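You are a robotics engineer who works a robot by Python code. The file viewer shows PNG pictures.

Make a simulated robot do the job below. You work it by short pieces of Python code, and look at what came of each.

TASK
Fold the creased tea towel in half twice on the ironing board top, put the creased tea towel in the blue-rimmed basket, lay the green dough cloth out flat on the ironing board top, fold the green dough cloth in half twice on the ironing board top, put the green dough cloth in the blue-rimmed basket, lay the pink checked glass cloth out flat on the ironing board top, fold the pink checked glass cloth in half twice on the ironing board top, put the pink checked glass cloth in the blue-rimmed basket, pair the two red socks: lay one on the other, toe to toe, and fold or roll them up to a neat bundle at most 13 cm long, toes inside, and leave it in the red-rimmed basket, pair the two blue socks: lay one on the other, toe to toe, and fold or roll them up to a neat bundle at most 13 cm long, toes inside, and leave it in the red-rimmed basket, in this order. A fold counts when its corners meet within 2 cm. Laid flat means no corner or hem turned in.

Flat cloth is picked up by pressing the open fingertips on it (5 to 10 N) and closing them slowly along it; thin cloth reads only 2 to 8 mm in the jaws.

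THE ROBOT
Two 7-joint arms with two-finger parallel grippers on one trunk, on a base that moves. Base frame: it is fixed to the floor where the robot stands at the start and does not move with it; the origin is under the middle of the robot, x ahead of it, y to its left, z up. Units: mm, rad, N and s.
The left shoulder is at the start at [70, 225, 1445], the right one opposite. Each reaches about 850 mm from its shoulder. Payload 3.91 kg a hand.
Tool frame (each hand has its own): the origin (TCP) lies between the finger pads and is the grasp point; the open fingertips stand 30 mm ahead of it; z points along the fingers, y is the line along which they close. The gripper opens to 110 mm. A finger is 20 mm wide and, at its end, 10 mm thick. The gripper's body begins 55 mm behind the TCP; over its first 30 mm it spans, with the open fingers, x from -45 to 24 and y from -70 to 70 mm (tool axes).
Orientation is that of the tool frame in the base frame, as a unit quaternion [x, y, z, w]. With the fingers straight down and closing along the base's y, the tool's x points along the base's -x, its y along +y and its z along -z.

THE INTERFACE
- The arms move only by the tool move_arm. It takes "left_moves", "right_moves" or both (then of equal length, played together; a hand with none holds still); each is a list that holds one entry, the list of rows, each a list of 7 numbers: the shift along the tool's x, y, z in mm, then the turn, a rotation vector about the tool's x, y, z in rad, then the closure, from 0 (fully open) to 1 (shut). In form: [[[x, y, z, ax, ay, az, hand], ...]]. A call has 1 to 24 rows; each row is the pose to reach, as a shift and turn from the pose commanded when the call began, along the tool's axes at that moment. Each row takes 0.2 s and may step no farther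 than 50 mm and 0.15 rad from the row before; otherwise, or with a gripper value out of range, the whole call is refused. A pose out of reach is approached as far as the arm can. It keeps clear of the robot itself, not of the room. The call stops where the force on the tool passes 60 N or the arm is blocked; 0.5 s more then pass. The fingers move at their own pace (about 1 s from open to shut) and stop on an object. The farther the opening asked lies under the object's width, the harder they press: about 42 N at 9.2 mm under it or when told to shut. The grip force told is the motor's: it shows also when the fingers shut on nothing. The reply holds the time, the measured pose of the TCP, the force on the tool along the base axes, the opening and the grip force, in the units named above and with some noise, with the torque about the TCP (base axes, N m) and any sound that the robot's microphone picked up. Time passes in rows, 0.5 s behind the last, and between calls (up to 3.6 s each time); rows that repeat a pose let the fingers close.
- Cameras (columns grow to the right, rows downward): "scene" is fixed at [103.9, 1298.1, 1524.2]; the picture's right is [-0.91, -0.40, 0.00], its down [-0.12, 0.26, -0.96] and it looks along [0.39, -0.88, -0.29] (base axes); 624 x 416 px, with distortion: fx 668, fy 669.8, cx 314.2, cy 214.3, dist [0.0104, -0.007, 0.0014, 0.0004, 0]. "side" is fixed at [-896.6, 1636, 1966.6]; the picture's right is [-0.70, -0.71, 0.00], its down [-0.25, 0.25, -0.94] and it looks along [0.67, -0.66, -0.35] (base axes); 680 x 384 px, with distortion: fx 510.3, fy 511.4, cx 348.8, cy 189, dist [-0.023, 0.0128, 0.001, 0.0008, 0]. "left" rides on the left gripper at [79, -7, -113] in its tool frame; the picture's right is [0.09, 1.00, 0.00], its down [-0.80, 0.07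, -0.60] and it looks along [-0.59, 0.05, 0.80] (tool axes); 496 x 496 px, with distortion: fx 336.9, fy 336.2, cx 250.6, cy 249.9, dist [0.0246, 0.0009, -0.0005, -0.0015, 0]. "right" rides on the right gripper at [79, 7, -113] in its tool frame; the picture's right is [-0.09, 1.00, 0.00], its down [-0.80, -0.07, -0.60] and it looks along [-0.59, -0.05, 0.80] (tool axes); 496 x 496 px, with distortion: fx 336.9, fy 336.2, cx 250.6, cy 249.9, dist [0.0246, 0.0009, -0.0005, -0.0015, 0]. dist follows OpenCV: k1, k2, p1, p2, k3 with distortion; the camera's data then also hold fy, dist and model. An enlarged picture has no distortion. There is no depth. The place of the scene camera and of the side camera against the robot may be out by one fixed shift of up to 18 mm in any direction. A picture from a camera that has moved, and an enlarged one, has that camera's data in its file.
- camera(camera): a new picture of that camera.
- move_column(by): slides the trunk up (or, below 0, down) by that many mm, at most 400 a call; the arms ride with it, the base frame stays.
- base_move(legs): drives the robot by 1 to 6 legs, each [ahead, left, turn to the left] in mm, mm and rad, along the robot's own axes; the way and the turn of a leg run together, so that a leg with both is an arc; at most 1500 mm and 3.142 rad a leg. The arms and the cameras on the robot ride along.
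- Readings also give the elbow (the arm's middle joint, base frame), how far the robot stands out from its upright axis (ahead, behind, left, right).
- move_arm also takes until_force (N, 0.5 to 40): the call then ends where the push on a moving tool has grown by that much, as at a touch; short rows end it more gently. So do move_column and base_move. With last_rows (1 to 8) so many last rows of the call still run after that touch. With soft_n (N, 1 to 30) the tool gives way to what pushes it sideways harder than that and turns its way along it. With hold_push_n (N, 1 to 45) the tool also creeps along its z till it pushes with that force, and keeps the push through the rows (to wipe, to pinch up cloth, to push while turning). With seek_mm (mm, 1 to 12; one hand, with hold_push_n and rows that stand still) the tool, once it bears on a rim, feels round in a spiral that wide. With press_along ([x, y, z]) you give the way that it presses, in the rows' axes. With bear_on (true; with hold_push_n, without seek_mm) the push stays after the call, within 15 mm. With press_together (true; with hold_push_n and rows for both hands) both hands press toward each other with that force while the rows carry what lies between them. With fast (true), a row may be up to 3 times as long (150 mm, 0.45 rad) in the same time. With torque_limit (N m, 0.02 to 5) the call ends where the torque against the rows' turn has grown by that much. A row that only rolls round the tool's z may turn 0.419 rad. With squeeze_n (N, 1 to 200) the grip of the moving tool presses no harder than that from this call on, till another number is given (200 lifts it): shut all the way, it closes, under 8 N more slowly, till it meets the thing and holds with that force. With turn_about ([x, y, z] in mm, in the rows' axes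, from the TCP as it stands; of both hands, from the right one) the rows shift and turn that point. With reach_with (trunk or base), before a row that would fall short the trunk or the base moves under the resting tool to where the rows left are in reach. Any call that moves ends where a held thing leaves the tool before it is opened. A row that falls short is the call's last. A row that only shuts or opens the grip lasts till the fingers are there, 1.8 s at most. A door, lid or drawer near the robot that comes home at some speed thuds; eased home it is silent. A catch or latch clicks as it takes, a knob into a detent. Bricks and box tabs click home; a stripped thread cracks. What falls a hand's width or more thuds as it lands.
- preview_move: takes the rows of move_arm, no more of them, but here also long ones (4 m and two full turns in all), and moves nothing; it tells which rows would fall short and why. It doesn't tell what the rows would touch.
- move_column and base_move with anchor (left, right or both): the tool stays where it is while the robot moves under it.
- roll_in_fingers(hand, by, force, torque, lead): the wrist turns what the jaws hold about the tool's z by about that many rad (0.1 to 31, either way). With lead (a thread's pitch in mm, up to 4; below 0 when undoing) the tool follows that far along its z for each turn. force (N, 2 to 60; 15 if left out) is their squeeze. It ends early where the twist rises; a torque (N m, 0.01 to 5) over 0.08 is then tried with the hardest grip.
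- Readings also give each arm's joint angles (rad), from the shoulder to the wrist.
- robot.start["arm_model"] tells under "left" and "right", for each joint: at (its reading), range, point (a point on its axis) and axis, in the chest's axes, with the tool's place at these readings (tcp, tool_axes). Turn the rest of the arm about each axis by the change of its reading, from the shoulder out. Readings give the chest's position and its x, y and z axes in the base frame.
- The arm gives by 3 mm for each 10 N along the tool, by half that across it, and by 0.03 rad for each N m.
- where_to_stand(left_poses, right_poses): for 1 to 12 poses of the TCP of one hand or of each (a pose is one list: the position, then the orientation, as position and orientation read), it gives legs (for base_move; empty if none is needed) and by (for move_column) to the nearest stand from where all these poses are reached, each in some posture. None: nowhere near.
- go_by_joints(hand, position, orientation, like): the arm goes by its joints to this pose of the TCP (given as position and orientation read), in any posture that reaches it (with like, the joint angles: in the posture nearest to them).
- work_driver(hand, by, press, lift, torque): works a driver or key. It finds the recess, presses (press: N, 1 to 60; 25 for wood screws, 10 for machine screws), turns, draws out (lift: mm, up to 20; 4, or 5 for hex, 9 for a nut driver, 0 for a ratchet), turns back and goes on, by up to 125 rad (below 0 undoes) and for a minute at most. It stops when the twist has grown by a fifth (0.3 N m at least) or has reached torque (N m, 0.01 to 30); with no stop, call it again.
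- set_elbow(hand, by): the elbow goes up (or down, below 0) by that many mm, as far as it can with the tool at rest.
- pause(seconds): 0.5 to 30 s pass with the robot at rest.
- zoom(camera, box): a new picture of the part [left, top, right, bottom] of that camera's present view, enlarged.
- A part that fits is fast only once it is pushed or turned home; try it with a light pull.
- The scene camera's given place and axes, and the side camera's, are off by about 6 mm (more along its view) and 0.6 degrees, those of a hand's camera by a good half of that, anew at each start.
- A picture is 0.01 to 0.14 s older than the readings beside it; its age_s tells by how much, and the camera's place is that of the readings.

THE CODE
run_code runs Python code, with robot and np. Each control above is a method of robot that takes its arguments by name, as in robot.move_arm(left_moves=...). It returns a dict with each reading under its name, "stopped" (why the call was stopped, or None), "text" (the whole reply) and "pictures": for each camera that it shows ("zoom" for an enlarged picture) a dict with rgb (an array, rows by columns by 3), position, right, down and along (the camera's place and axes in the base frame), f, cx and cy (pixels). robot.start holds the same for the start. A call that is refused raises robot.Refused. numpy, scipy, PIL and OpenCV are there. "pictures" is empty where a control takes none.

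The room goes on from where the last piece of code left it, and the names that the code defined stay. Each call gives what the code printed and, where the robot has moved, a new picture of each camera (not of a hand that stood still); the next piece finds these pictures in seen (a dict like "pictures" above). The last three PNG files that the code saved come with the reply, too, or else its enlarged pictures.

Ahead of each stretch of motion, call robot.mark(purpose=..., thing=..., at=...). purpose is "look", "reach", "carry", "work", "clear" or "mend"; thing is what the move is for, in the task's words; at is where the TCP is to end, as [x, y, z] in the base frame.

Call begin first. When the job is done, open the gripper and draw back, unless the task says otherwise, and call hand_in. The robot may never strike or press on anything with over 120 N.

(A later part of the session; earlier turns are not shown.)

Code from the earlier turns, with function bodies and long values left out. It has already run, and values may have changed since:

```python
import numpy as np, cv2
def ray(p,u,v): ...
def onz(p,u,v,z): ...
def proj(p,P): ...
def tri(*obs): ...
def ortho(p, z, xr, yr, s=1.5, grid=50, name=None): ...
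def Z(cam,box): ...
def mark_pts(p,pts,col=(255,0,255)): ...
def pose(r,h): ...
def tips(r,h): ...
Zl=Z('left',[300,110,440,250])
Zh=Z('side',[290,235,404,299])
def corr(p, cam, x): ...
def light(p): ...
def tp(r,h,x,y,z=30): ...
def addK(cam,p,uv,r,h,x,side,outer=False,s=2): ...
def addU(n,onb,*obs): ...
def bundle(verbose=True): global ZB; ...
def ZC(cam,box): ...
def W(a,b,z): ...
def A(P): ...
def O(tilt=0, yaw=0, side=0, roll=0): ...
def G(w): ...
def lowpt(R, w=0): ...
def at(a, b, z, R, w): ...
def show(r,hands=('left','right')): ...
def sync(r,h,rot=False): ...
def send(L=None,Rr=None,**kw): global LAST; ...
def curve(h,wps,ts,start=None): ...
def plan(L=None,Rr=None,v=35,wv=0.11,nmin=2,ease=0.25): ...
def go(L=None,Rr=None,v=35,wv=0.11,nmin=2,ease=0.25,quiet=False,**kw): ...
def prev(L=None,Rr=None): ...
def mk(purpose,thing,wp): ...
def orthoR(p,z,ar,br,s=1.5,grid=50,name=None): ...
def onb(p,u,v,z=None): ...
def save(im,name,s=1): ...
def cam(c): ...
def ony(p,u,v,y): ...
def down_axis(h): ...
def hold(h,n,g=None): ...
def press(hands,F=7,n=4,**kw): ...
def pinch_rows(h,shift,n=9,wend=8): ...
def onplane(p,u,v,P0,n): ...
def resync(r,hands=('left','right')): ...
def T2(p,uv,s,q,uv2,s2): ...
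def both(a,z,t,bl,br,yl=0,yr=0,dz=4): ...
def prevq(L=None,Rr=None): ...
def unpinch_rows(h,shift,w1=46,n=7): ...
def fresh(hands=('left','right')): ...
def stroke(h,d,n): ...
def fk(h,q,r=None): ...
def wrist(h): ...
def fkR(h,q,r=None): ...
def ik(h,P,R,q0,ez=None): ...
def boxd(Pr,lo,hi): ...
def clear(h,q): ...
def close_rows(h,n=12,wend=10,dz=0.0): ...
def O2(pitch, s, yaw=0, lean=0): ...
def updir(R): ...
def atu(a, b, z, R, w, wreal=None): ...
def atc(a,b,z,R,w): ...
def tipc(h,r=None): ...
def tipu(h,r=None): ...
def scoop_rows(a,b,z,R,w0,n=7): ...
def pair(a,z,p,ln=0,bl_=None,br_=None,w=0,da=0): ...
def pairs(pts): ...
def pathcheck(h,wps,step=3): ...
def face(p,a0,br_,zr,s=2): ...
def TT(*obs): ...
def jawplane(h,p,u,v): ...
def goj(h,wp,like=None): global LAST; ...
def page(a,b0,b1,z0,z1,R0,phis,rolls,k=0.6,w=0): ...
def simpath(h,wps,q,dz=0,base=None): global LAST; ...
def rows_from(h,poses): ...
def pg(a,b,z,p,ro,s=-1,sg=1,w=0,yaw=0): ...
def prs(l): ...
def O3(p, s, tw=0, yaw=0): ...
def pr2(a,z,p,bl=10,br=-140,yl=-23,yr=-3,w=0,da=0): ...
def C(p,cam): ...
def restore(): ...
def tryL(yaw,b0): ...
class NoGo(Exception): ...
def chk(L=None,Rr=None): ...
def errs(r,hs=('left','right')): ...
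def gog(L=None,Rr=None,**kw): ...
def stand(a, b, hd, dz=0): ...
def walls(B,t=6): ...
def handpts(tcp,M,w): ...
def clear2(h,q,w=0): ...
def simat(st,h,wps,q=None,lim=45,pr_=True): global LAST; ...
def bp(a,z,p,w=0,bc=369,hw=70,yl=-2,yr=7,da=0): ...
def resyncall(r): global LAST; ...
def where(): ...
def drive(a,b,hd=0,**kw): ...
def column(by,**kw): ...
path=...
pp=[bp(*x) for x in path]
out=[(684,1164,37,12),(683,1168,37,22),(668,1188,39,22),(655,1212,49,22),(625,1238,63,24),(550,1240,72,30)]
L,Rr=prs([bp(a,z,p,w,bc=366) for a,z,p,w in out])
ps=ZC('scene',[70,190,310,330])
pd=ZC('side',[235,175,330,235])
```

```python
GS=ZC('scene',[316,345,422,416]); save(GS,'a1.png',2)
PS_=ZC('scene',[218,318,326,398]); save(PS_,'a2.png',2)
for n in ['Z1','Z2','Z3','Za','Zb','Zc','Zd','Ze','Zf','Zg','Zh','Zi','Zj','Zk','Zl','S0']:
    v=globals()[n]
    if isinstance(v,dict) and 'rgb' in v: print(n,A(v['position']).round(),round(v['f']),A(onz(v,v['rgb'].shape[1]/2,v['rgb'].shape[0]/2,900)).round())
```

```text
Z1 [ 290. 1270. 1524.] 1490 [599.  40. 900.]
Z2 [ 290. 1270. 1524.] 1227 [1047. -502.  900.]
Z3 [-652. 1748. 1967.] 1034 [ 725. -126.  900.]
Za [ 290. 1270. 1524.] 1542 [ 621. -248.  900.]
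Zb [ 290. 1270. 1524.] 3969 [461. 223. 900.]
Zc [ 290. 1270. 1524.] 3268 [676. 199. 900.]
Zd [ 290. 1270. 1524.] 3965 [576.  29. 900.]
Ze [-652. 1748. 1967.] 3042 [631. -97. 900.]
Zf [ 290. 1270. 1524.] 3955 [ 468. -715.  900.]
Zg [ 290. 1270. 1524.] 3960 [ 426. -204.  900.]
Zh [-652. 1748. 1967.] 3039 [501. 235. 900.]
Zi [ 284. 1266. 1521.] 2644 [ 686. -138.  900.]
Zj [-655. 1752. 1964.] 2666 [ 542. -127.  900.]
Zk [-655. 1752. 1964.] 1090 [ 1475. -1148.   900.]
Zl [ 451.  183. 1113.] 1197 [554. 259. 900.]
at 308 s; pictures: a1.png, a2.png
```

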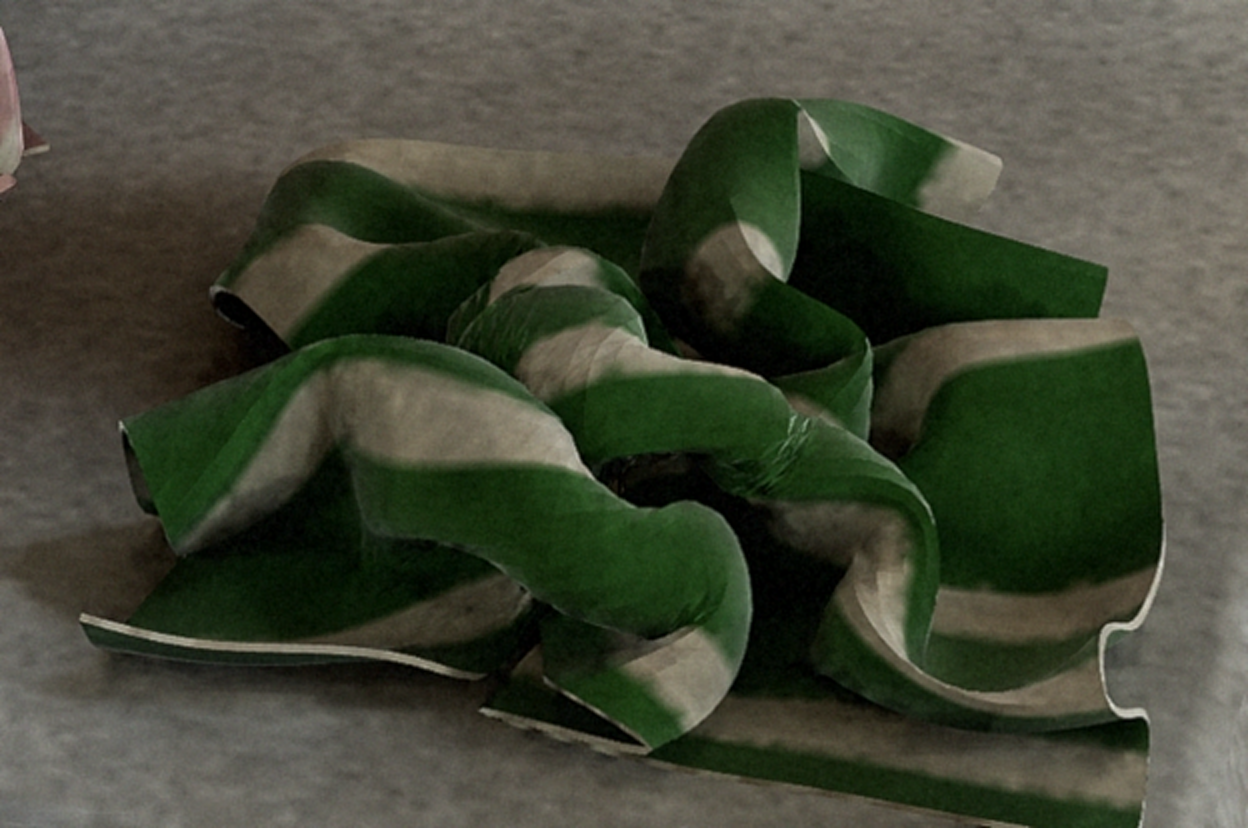

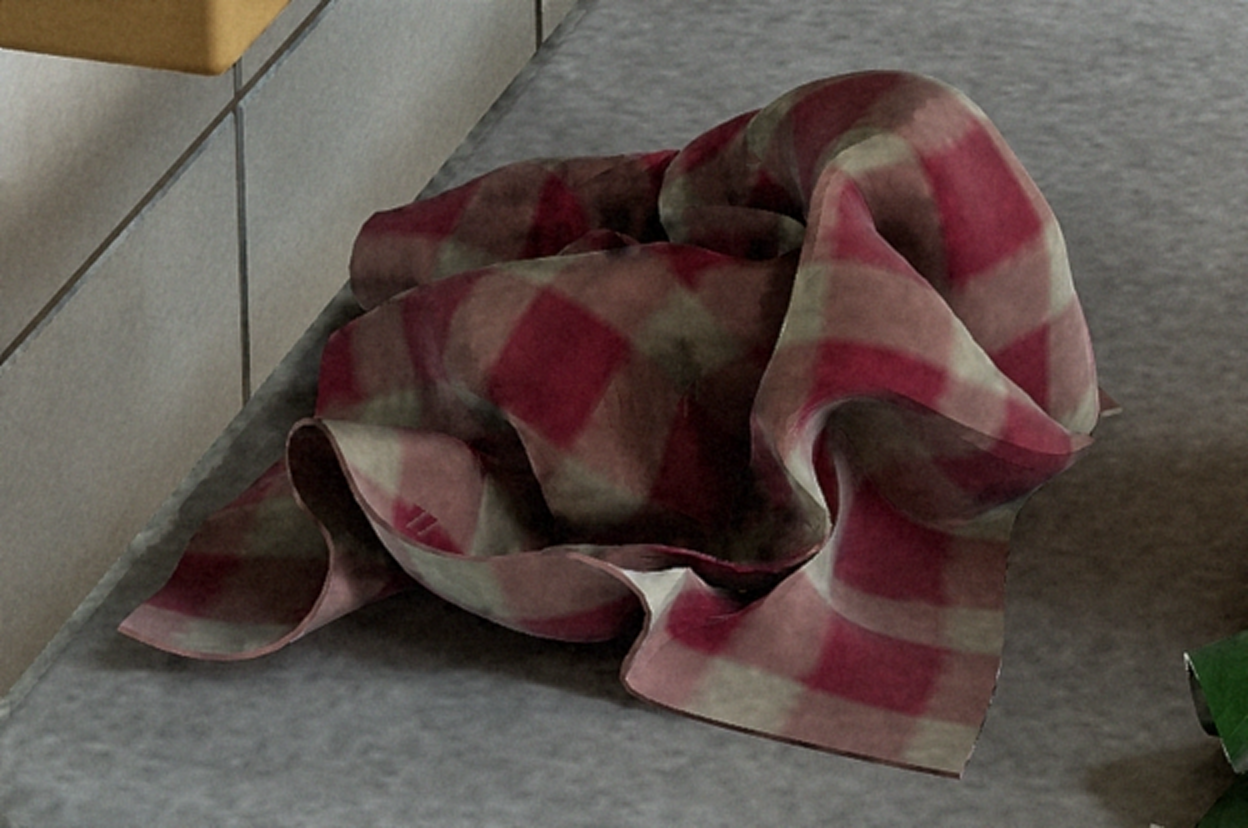

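```python
save(Zh,'a1.png',1.8); save(Zl,'a2.png',2)
save(orthoR(GS,885,(350,600),(50,340),3),'a3.png')
for n,v in list(globals().items()):
    if isinstance(v,dict) and 'rgb' in v:
        uv=proj(v,W(460,200,900)[None])[0]; H_,W_=v['rgb'].shape[:2]
        d=np.linalg.norm(W(460,200,900)-v['position'])
        if 0<uv[0]<W_ and 0<uv[1]<H_ and (W(460,200,900)-v['position'])@v['along']>0: print(n,A(v['position']).round(),round(v['f']/d,2),uv.round())
```

```text
z3 [-655. 1752. 1964.] 0.47 [348. 270.]
Z1 [ 290. 1270. 1524.] 1.19 [429. 313.]
Z3 [-652. 1748. 1967.] 0.47 [349. 276.]
a [ 284. 1266. 1521.] 1.85 [168. 406.]
Zb [ 290. 1270. 1524.] 3.18 [327. 169.]
Zh [-652. 1748. 1967.] 1.39 [415. 190.]
Zj [-655. 1752. 1964.] 1.22 [204. 358.]
s0 [ 284. 1266. 1521.] 0.54 [378. 378.]
sd0 [-655. 1752. 1964.] 0.23 [359. 263.]
b_ [-655. 1752. 1964.] 0.75 [240. 331.]
c_ [-655. 1752. 1964.] 2.25 [ 41. 368.]
d_ [-655. 1752. 1964.] 0.23 [359. 263.]
p1 [ 284. 1266. 1521.] 1.86 [272. 406.]
p2 [ 168. -247.  895.] 0.63 [264. 325.]
p3 [-655. 1752. 1964.] 1.2 [116. 325.]
p [-655. 1752. 1964.] 0.23 [359. 263.]
pD [-655. 1752. 1964.] 1.87 [ 90. 347.]
S_ [ 284. 1266. 1521.] 0.54 [378. 378.]
D_ [-655. 1752. 1964.] 0.23 [359. 263.]
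GS [ 284. 1266. 1521.] 3.14 [366. 191.]
at 308 s; pictures: a1.png, a2.png, a3.png
```

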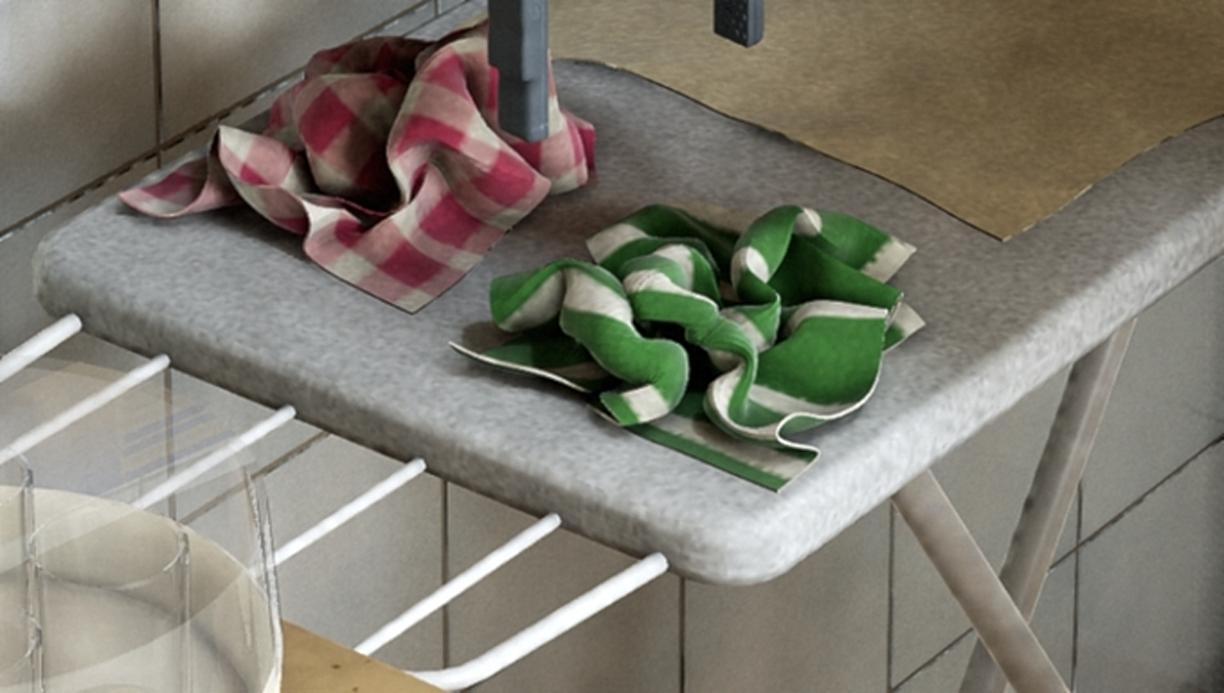

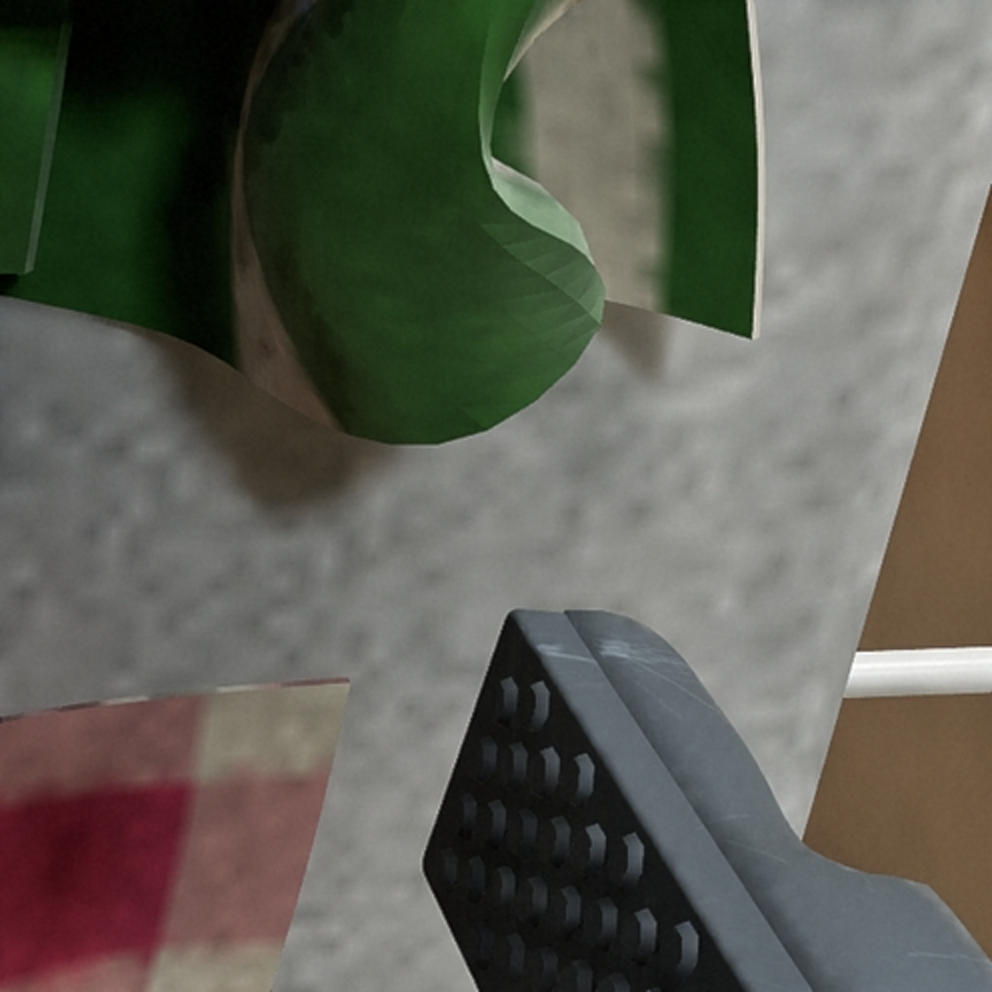

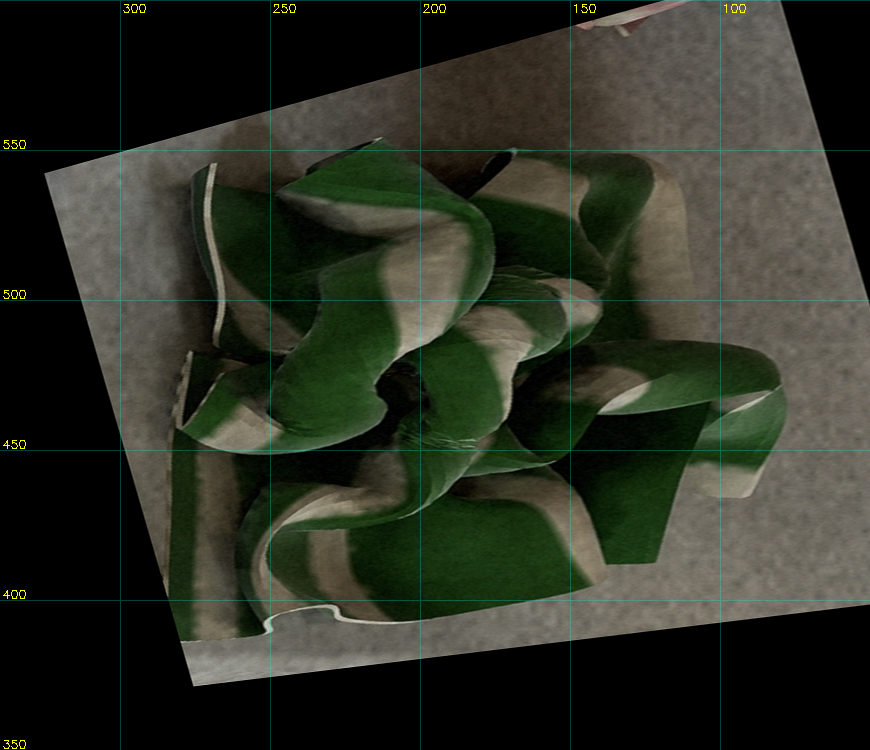

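```python
Zh_=C(Zh,'side')
print('near-left',onb(Zh_,780/1.8,491/1.8))
print('far-left',TT((GS,80/2,616/2),(Zh_,449/1.8,343/1.8)))
print('wave top',TT((GS,1130/2,322/2),(Zh_,888/1.8,311/1.8)))
print('green tip',TT((GS,1106/2,268/2),(Zh_,903/1.8,293/1.8)))
print('cream tip',TT((GS,1001/2,160/2),(Zh_,916/1.8,248/1.8)))
print('flat corner?',onb(Zh_,925/1.8,322/1.8),onb(Zh_,884/1.8,352/1.8))
print('hump',TT((GS,797/2,100/2),(Zh_,803/1.8,207/1.8)))
print('hem wave',TT((GS,1105/2,632/2),(Zh_,783/1.8,418/1.8)),TT((GS,1146/2,712/2),(Zh_,817/1.8,451/1.8)))
from PIL import Image
im=Image.fromarray(Zh['rgb']).crop((400,90,540,290)).resize((840,1200),Image.BICUBIC); im.save('a1.png')
```

```text
near-left [385.8 276.1 879.5]
far-left (array([542.1, 281.8, 892.8]), [0.5, 0.5])
wave top (array([401.7, 182. , 909.8]), [0.0, 0.0])
green tip (array([408. , 162.3, 907.2]), [0.2, 0.2])
cream tip (array([430.7, 119.8, 900.9]), [0.2, 0.2])
flat corner? [415.  135.5 879.5] [414.4 165.3 879.5]
hump (array([457.9, 160.8, 928.3]), [0.0, 0.0])
hem wave (array([394. , 262.9, 903.5]), [1.3, 1.3]) (array([389.3, 246.9, 882.5]), [0.5, 0.5])
at 308 s; pictures: a1.png
```

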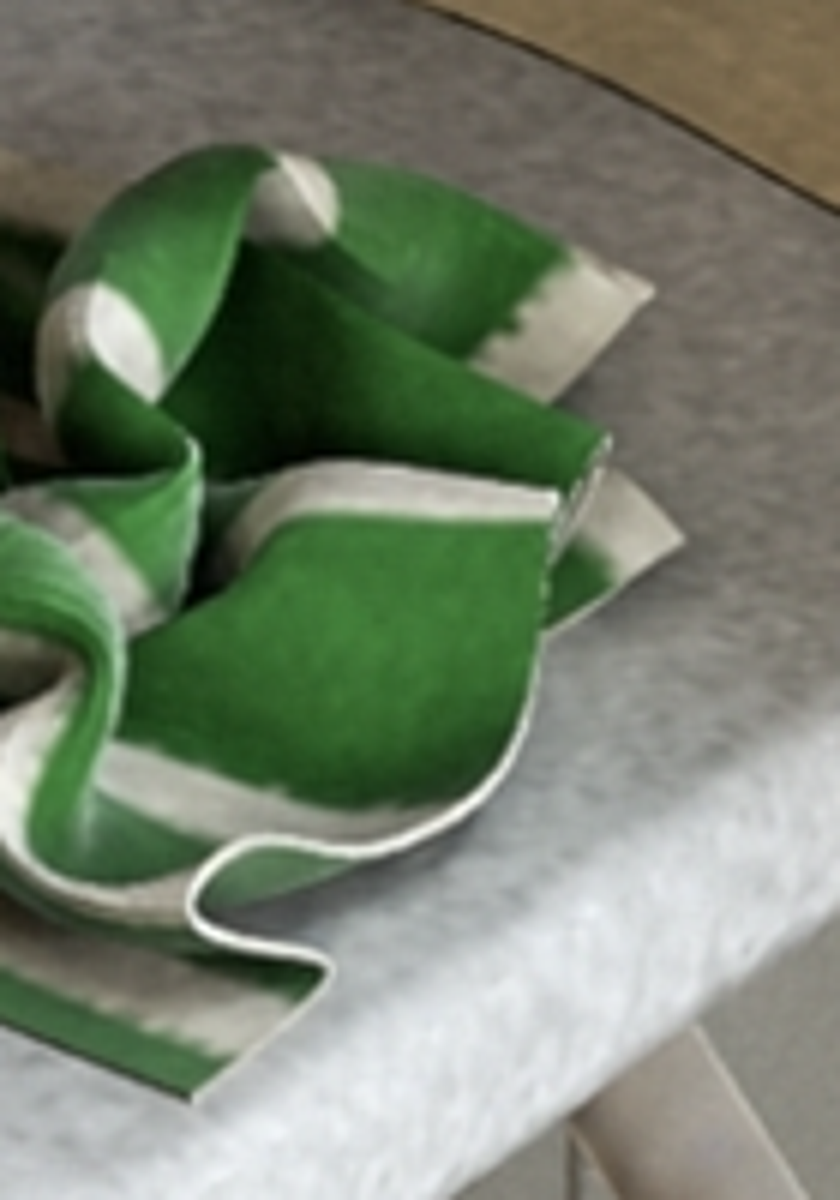

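```python
fresh()
RL=O2(55,-1,-14); RR=O2(55,1,10)
L=[atc(490,380,1130,O2(66,-1,-8),50),atc(420,310,1000,O2(60,-1,-13),85),atu(395,270,925,RL,100)]
Rr=[atc(490,235,1130,O2(66,1,8),50),atc(420,165,1000,O2(60,1,10),85),atu(395,138,925,RR,100)]
simat(None,'left',L); simat(None,'right',Rr)
mk('reach','green dough cloth',atu(412,268,881,RL,100))
r=gog(L,Rr,v=38)
pl=ZC('left',[120,20,400,300]); save(pl,'a1.png',2)
pr=ZC('right',[100,20,380,300]); save(pr,'a2.png',2)
```

```text
   l 0.0 [0.14, 0.54, -0.97, 2.06, 0.74, -0.8, -1.31] el [76.0, 675.0, 1183.0] wr [291.0, 408.0, 1220.0] {}
   l 0.0 [0.04, 0.4, -1.15, 1.79, 0.79, -0.59, -1.31] el [46.0, 634.0, 1162.0] wr [234.0, 353.0, 1110.0] {}
   l 0.0 [-0.02, 0.24, -1.21, 1.43, 0.77, -0.42, -1.19] el [29.0, 589.0, 1149.0] wr [192.0, 321.0, 1010.0] {'board': 31}
   r 0.0 [0.36, 0.68, -1.21, 2.06, 0.8, -0.87, -1.12] el [121.0, -89.0, 1218.0] wr [291.0, 207.0, 1219.0] {}
   r 0.0 [0.18, 0.9, -1.29, 1.96, 0.74, -0.59, -0.87] el [69.0, -139.0, 1248.0] wr [232.0, 132.0, 1110.0] {}
   r 0.0 [0.08, 0.83, -1.36, 1.67, 0.74, -0.4, -0.74] el [50.0, -124.0, 1230.0] wr [189.0, 102.0, 1010.0] {'board': 32}
left tip [367.8 276.6 884.7] err [ 0.6 -0.3  0.7] 0.003 w 100.1 gf 0.1 F [-0.3  0.7  0.7] elb [  29.  591. 1149.] q [-0.01  0.25 -1.22  1.44  0.78 -0.43 -1.18]
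right tip [367.4 130.6 883.5] err [ 0.6 -2.4 -0.6] 0.006 w 100.1 gf 0.1 F [-0.9 -0.9 -2. ] elb [  41. -123. 1227.] q [ 0.04  0.83 -1.3   1.67  0.73 -0.38 -0.78]
t 311.8 stopped None chest z 1444.1 []
at 312 s; pictures: scene, right, left, side, a1.png, a2.png
```

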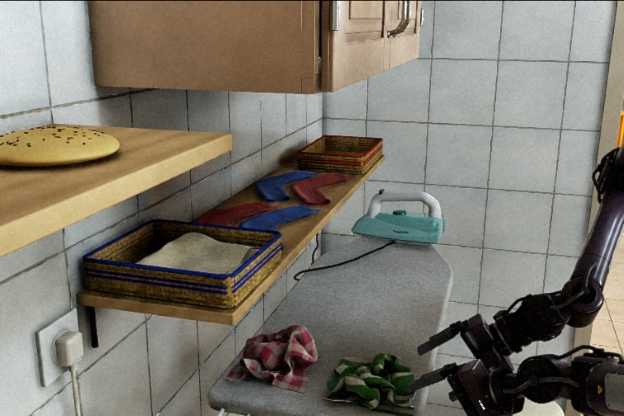

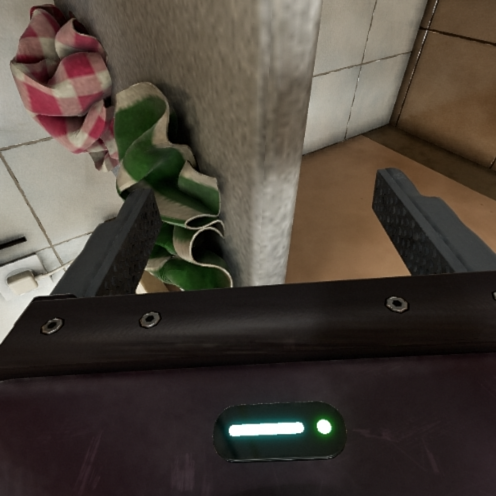

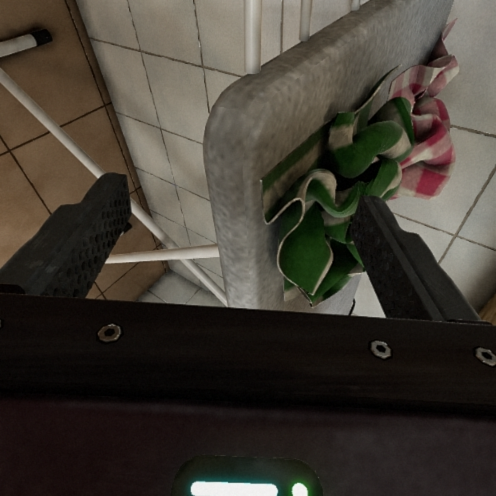

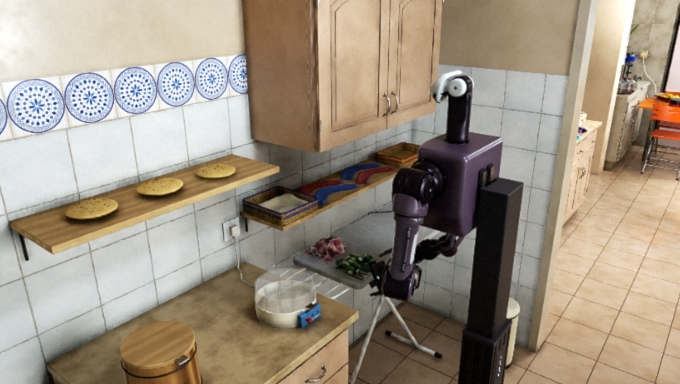

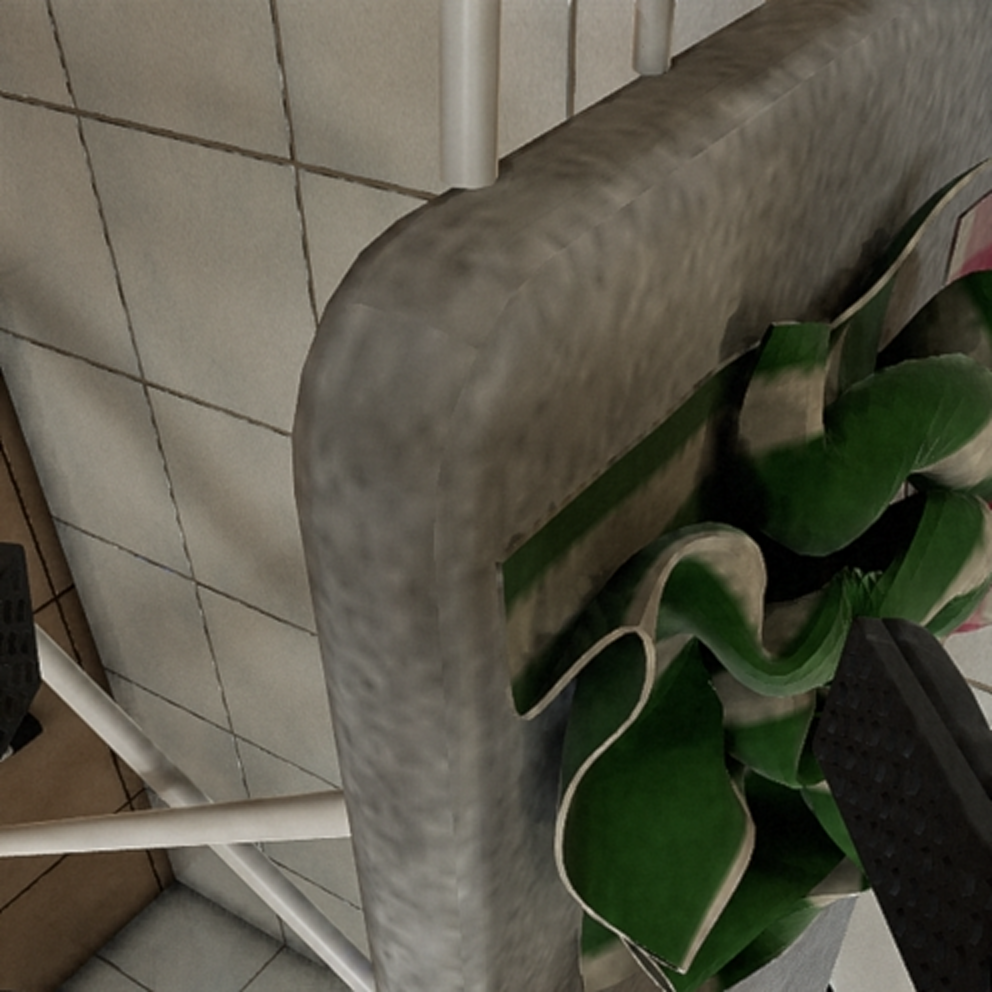

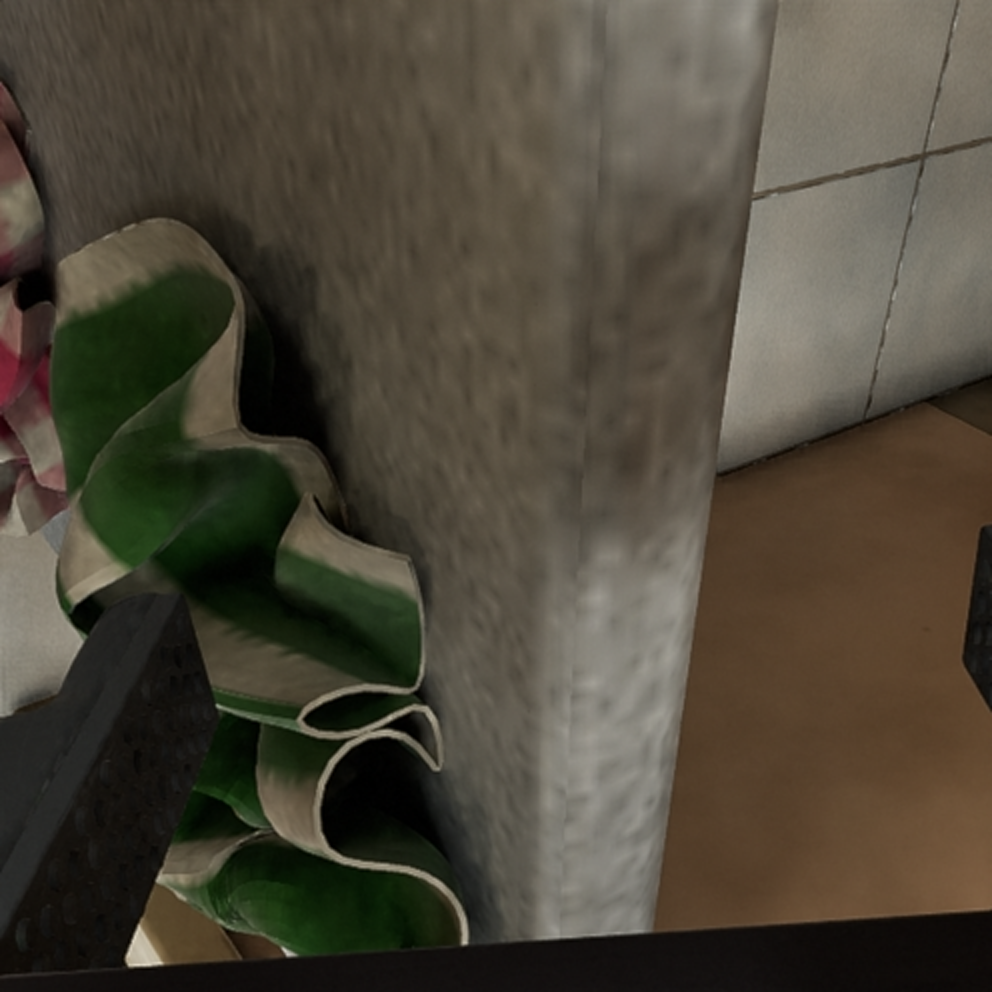

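```python
print('R corner',onb(pr,412/2,556/2,881),onb(pr,422/2,670/2,881),'rise',onb(pr,360/2,542/2,883))
print('R tri',TT((pr,412/2,556/2),(Zh_,925/1.8,322/1.8)),'cream tip',TT((pr,310/2,495/2),(GS,1001/2,160/2),(Zh_,916/1.8,248/1.8)))
print('green tip',TT((pr,300/2,720/2),(GS,1106/2,268/2)))
print('L corner',onb(pl,500/2,563/2,881),onb(pl,515/2,705/2,881),onb(pl,720/2,365/2,881),TT((pl,500/2,563/2),(Zh_,780/1.8,491/1.8)))
print(tipu('left'),tipu('right'))
```

```text
R corner [417.7 145.9 881. ] [416.8 169.4 881. ] rise [432.8 150.3 883. ]
R tri (array([411.2, 141.5, 884. ]), [0.5, 0.5]) cream tip (array([425.7, 128.5, 902.3]), [7.8, 4.8, 3.8])
green tip (array([408.4, 162.8, 908.3]), [0.7, 0.7])
L corner [388.4 276.5 881. ] [391.5 247.1 881. ] [454.5 275.8 881. ] (array([379.6, 284.7, 886.6]), [0.6, 0.6])
[395.7 269.8 925.7] [395.5 135.7 924.6]
at 312 s; pictures: none, as the robot has not moved
```

```python
fresh()
L=[atu(398,274,897,RL,100),atu(408,273,884,RL,100),atu(408,273,879.3,RL,100)]
Rr=[atu(407,150,900,RR,100),atu(427,151,884,RR,100),atu(427,151,879.3,RR,100)]
r=gog(L,Rr,v=10); print(tipu('left'),tipu('right'))
pl=ZC('left',[180,90,380,290]); save(pl,'a1.png',1.5)
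pr=ZC('right',[80,90,280,290]); save(pr,'a2.png',1.5)
```

```text
left tip [380.7 279.5 840.6] err [ 0.3 -0.4  2. ] 0.013 w 100.5 gf 1.5 F [-2.   1.4  7. ] elb [  39.  569. 1146.] q [ 0.02  0.18 -1.2   1.22  0.72 -0.31 -1.08]
right tip [398.9 146.1 839.5] err [0.  0.1 1.1] 0.008 w 100.3 gf 0.5 F [-1.2 -0.2  0.1] elb [  56.  -85. 1198.] q [ 0.09  0.66 -1.28  1.42  0.65 -0.32 -0.73]
t 313.8 stopped None chest z 1444.2 []
[408.3 272.9 882.1] [427.  151.3 880.8]
at 314 s; pictures: scene, right, left, side, a1.png, a2.png
```

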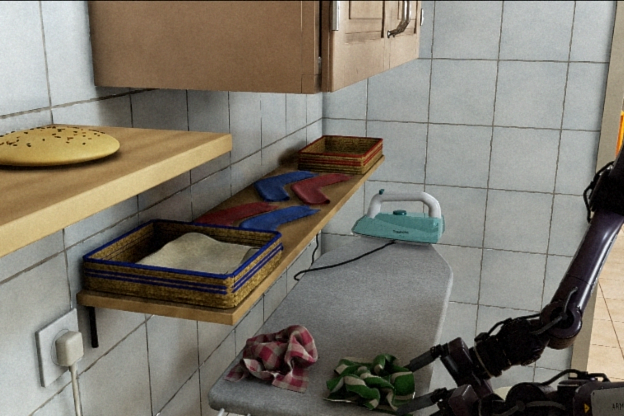

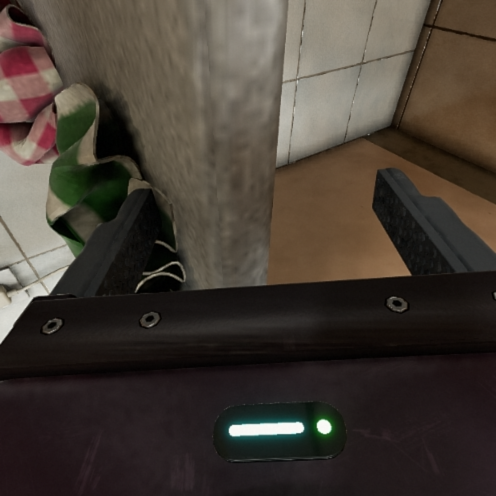

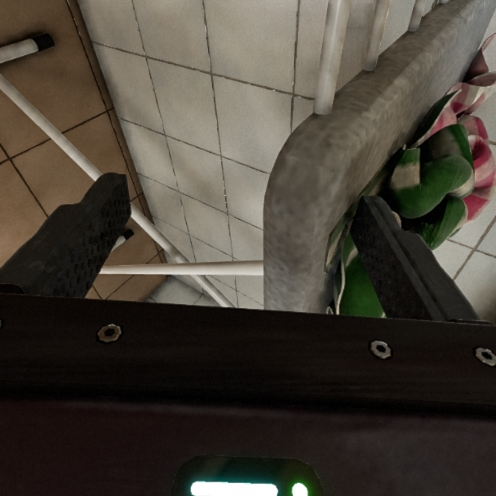

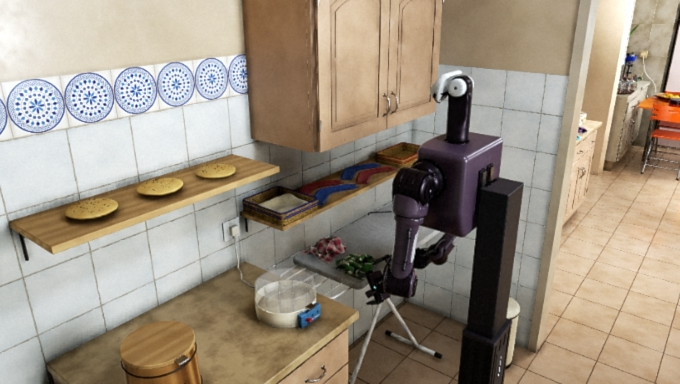

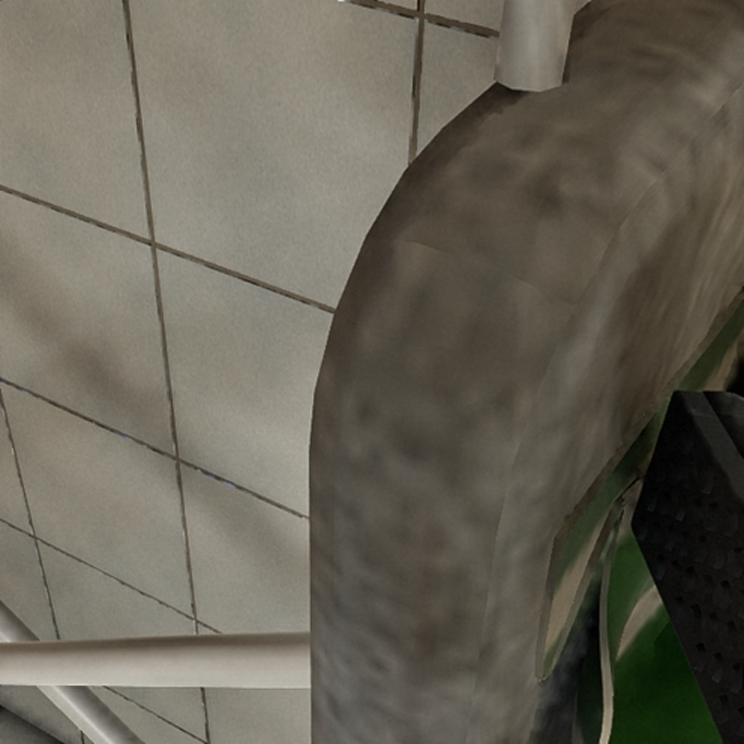

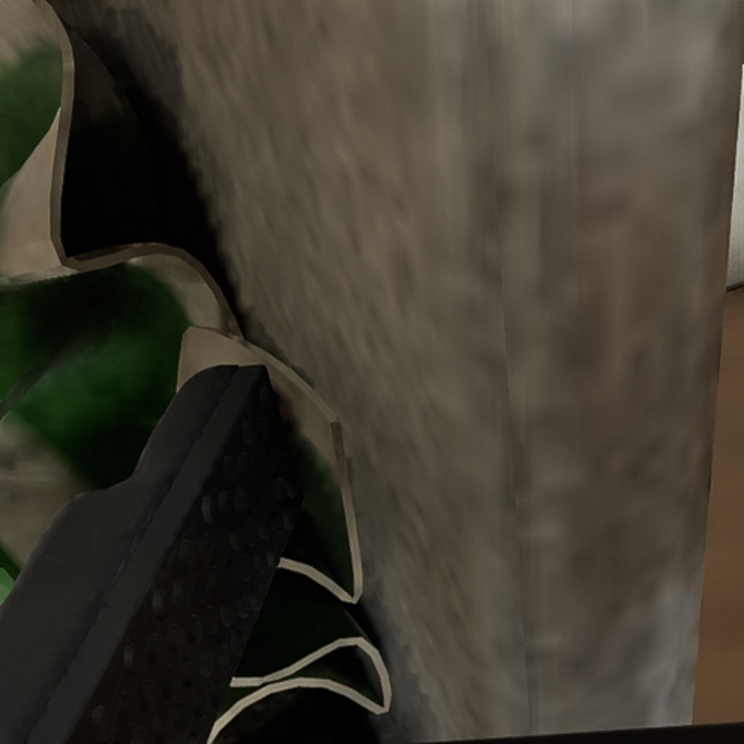

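```python
L=[atu(408,273,879.8,RL,100),atu(375,277,879.8,RL,100)]
Rr=[atu(427,151,878.3,RR,100),atu(375,118,878.3,RR,100)]
mk('work','green dough cloth',Rr[-1])
chk(L,Rr); r=go(L,Rr,v=9); print(tipu('left'),tipu('right'))
pl=ZC('left',[220,110,420,310]); save(pl,'a1.png',1.5)
pr=ZC('right',[60,90,260,290]); save(pr,'a2.png',1.5)
ps=ZC('scene',[340,335,460,416]); save(ps,'a3.png',1.5)
```

```text
left tip [346.9 283.3 838.9] err [-0.3 -0.6  0.1] 0.003 w 100.1 gf 0.2 F [-1.4 -1.4 -0.1] elb [  21.  578. 1147.] q [-0.04  0.21 -1.23  1.27  0.77 -0.3  -1.11]
right tip [347.4 113.6 839.3] err [0.5 0.6 1.9] 0.006 w 100.5 gf 1.7 F [-0.6  0.6  1.7] elb [  31. -110. 1215.] q [-0.01  0.77 -1.3   1.5   0.74 -0.26 -0.72]
t 315.9 stopped None chest z 1444.1 []
[374.8 276.5 879.9] [375.5 118.7 880.6]
at 316 s; pictures: scene, right, left, side, a1.png, a2.png, a3.png
```

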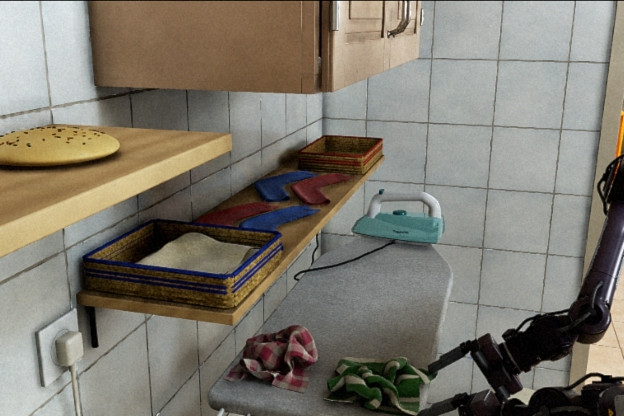

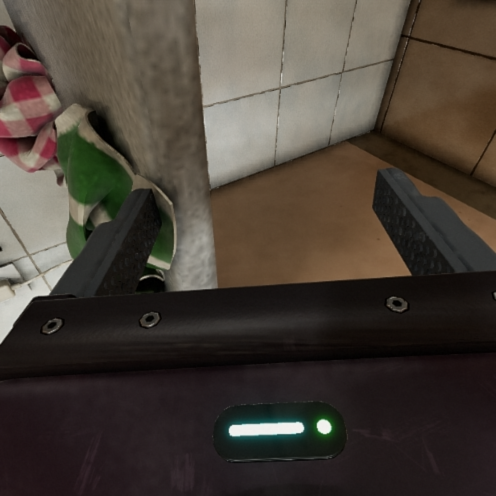

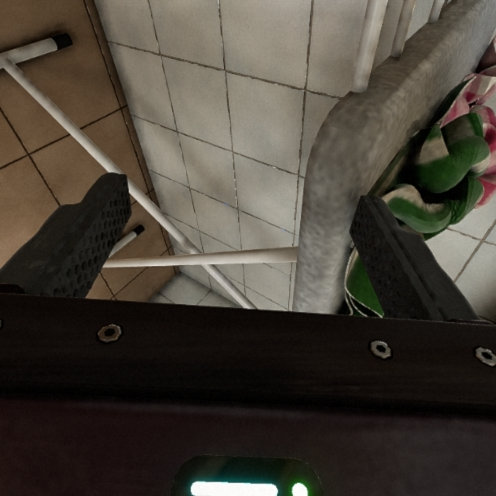

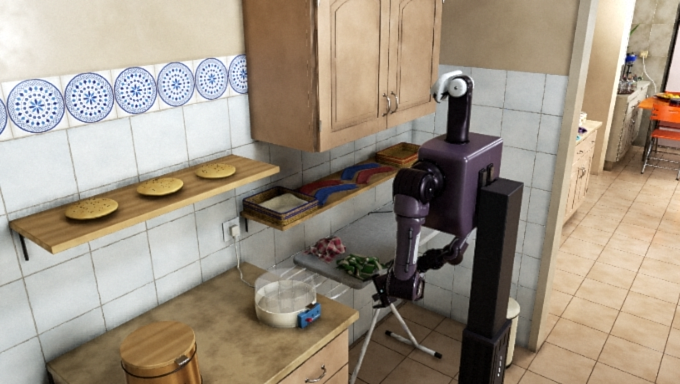

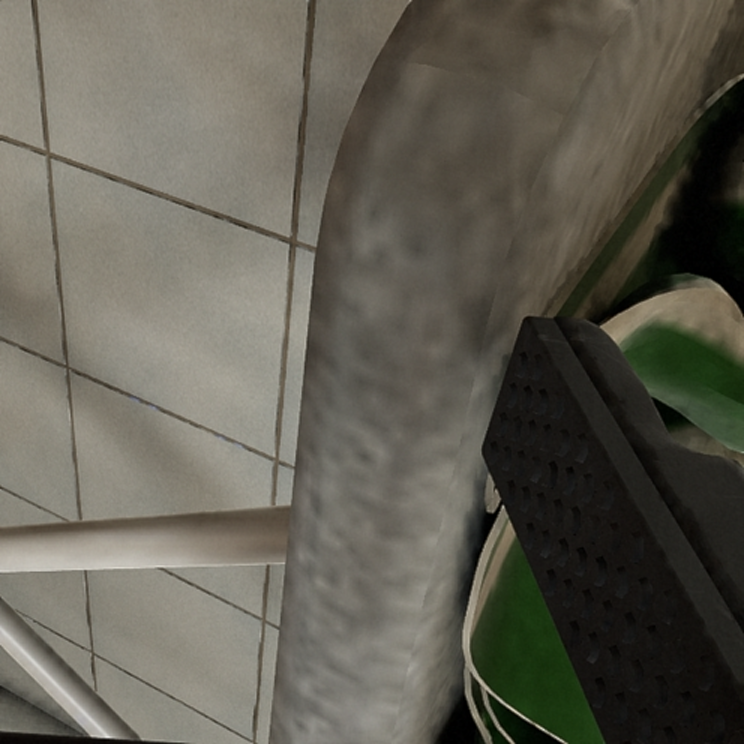

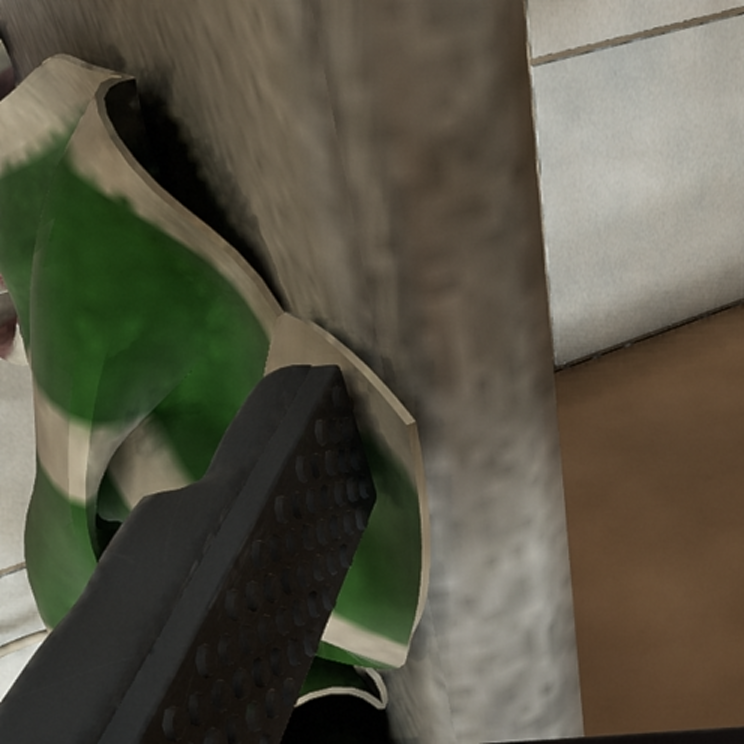

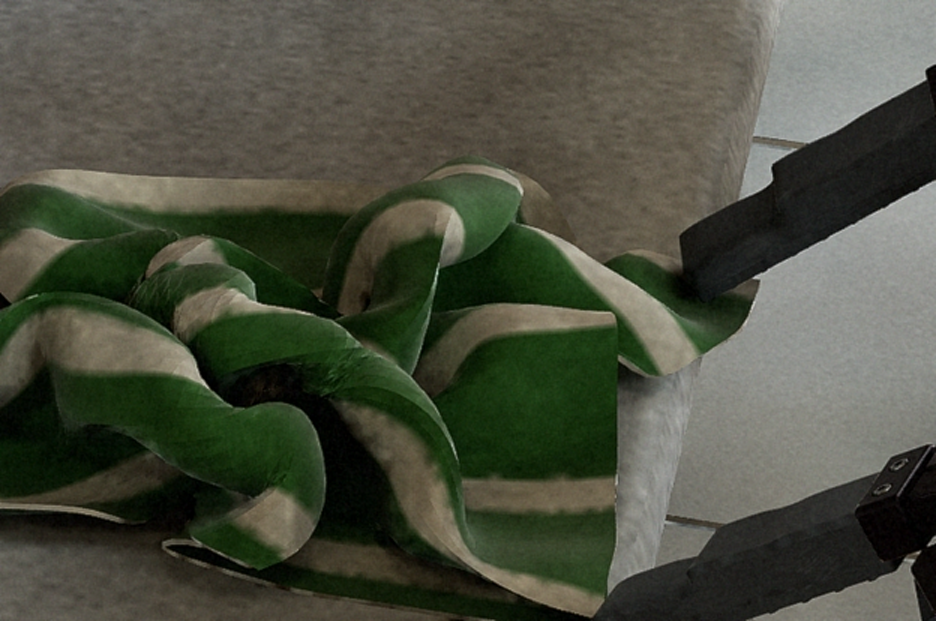

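```python
RR2=O2(84,1,10)
Rr=[atu(369,117,879,O2(60,1,10),92),atu(366,116,882,O2(72,1,10),70),atu(366,116,883,RR2,44)]
L=[atu(375,279,895,RL,100),atu(372,284,915,RL,100),atu(372,286,925,RL,100)]
r=gog(L,Rr,v=12)
r=send(None,scoop_rows(366,116,884,RR2,44,n=4)[1:]+[atu(366,116,884,RR2,0)]); show(r,['right'])
pl=ZC('left',[200,110,400,310]); save(pl,'a1.png',1.5)
pr=ZC('right',[160,110,360,310]); save(pr,'a2.png',1.5)
ps=ZC('scene',[340,335,460,416]); save(ps,'a3.png',1.5)
```

```text
left tip [344.5 292.9 883.7] err [ 0.3  0.  -0.3] 0.003 w 100.1 gf 0.0 F [ 0.3 -0.   1.8] elb [  13.  606. 1153.] q [-0.07  0.3  -1.23  1.5   0.81 -0.4  -1.2 ]
right tip [363.7 116.6 861.4] err [-0.   1.1  0.1] 0.005 w 44.0 gf 0.1 F [-1.  -0.8 -1.2] elb [  18.  -21. 1163.] q [-0.05  0.42 -1.24  0.92  1.17  0.32 -0.58]
t 317.5 stopped None chest z 1444.1 []
right tip [366.1 116.2 884.1] err [0.1 0.2 0.1] 0.002 w 1.5 gf 42.2 F [-0.7 -1.1 -2.1] elb [  21.  -48. 1174.] q [-0.04  0.52 -1.3   1.09  1.18  0.23 -0.62]
t 318.7 stopped None chest z 1444.2 []
at 319 s; pictures: scene, right, left, side, a1.png, a2.png, a3.png
```

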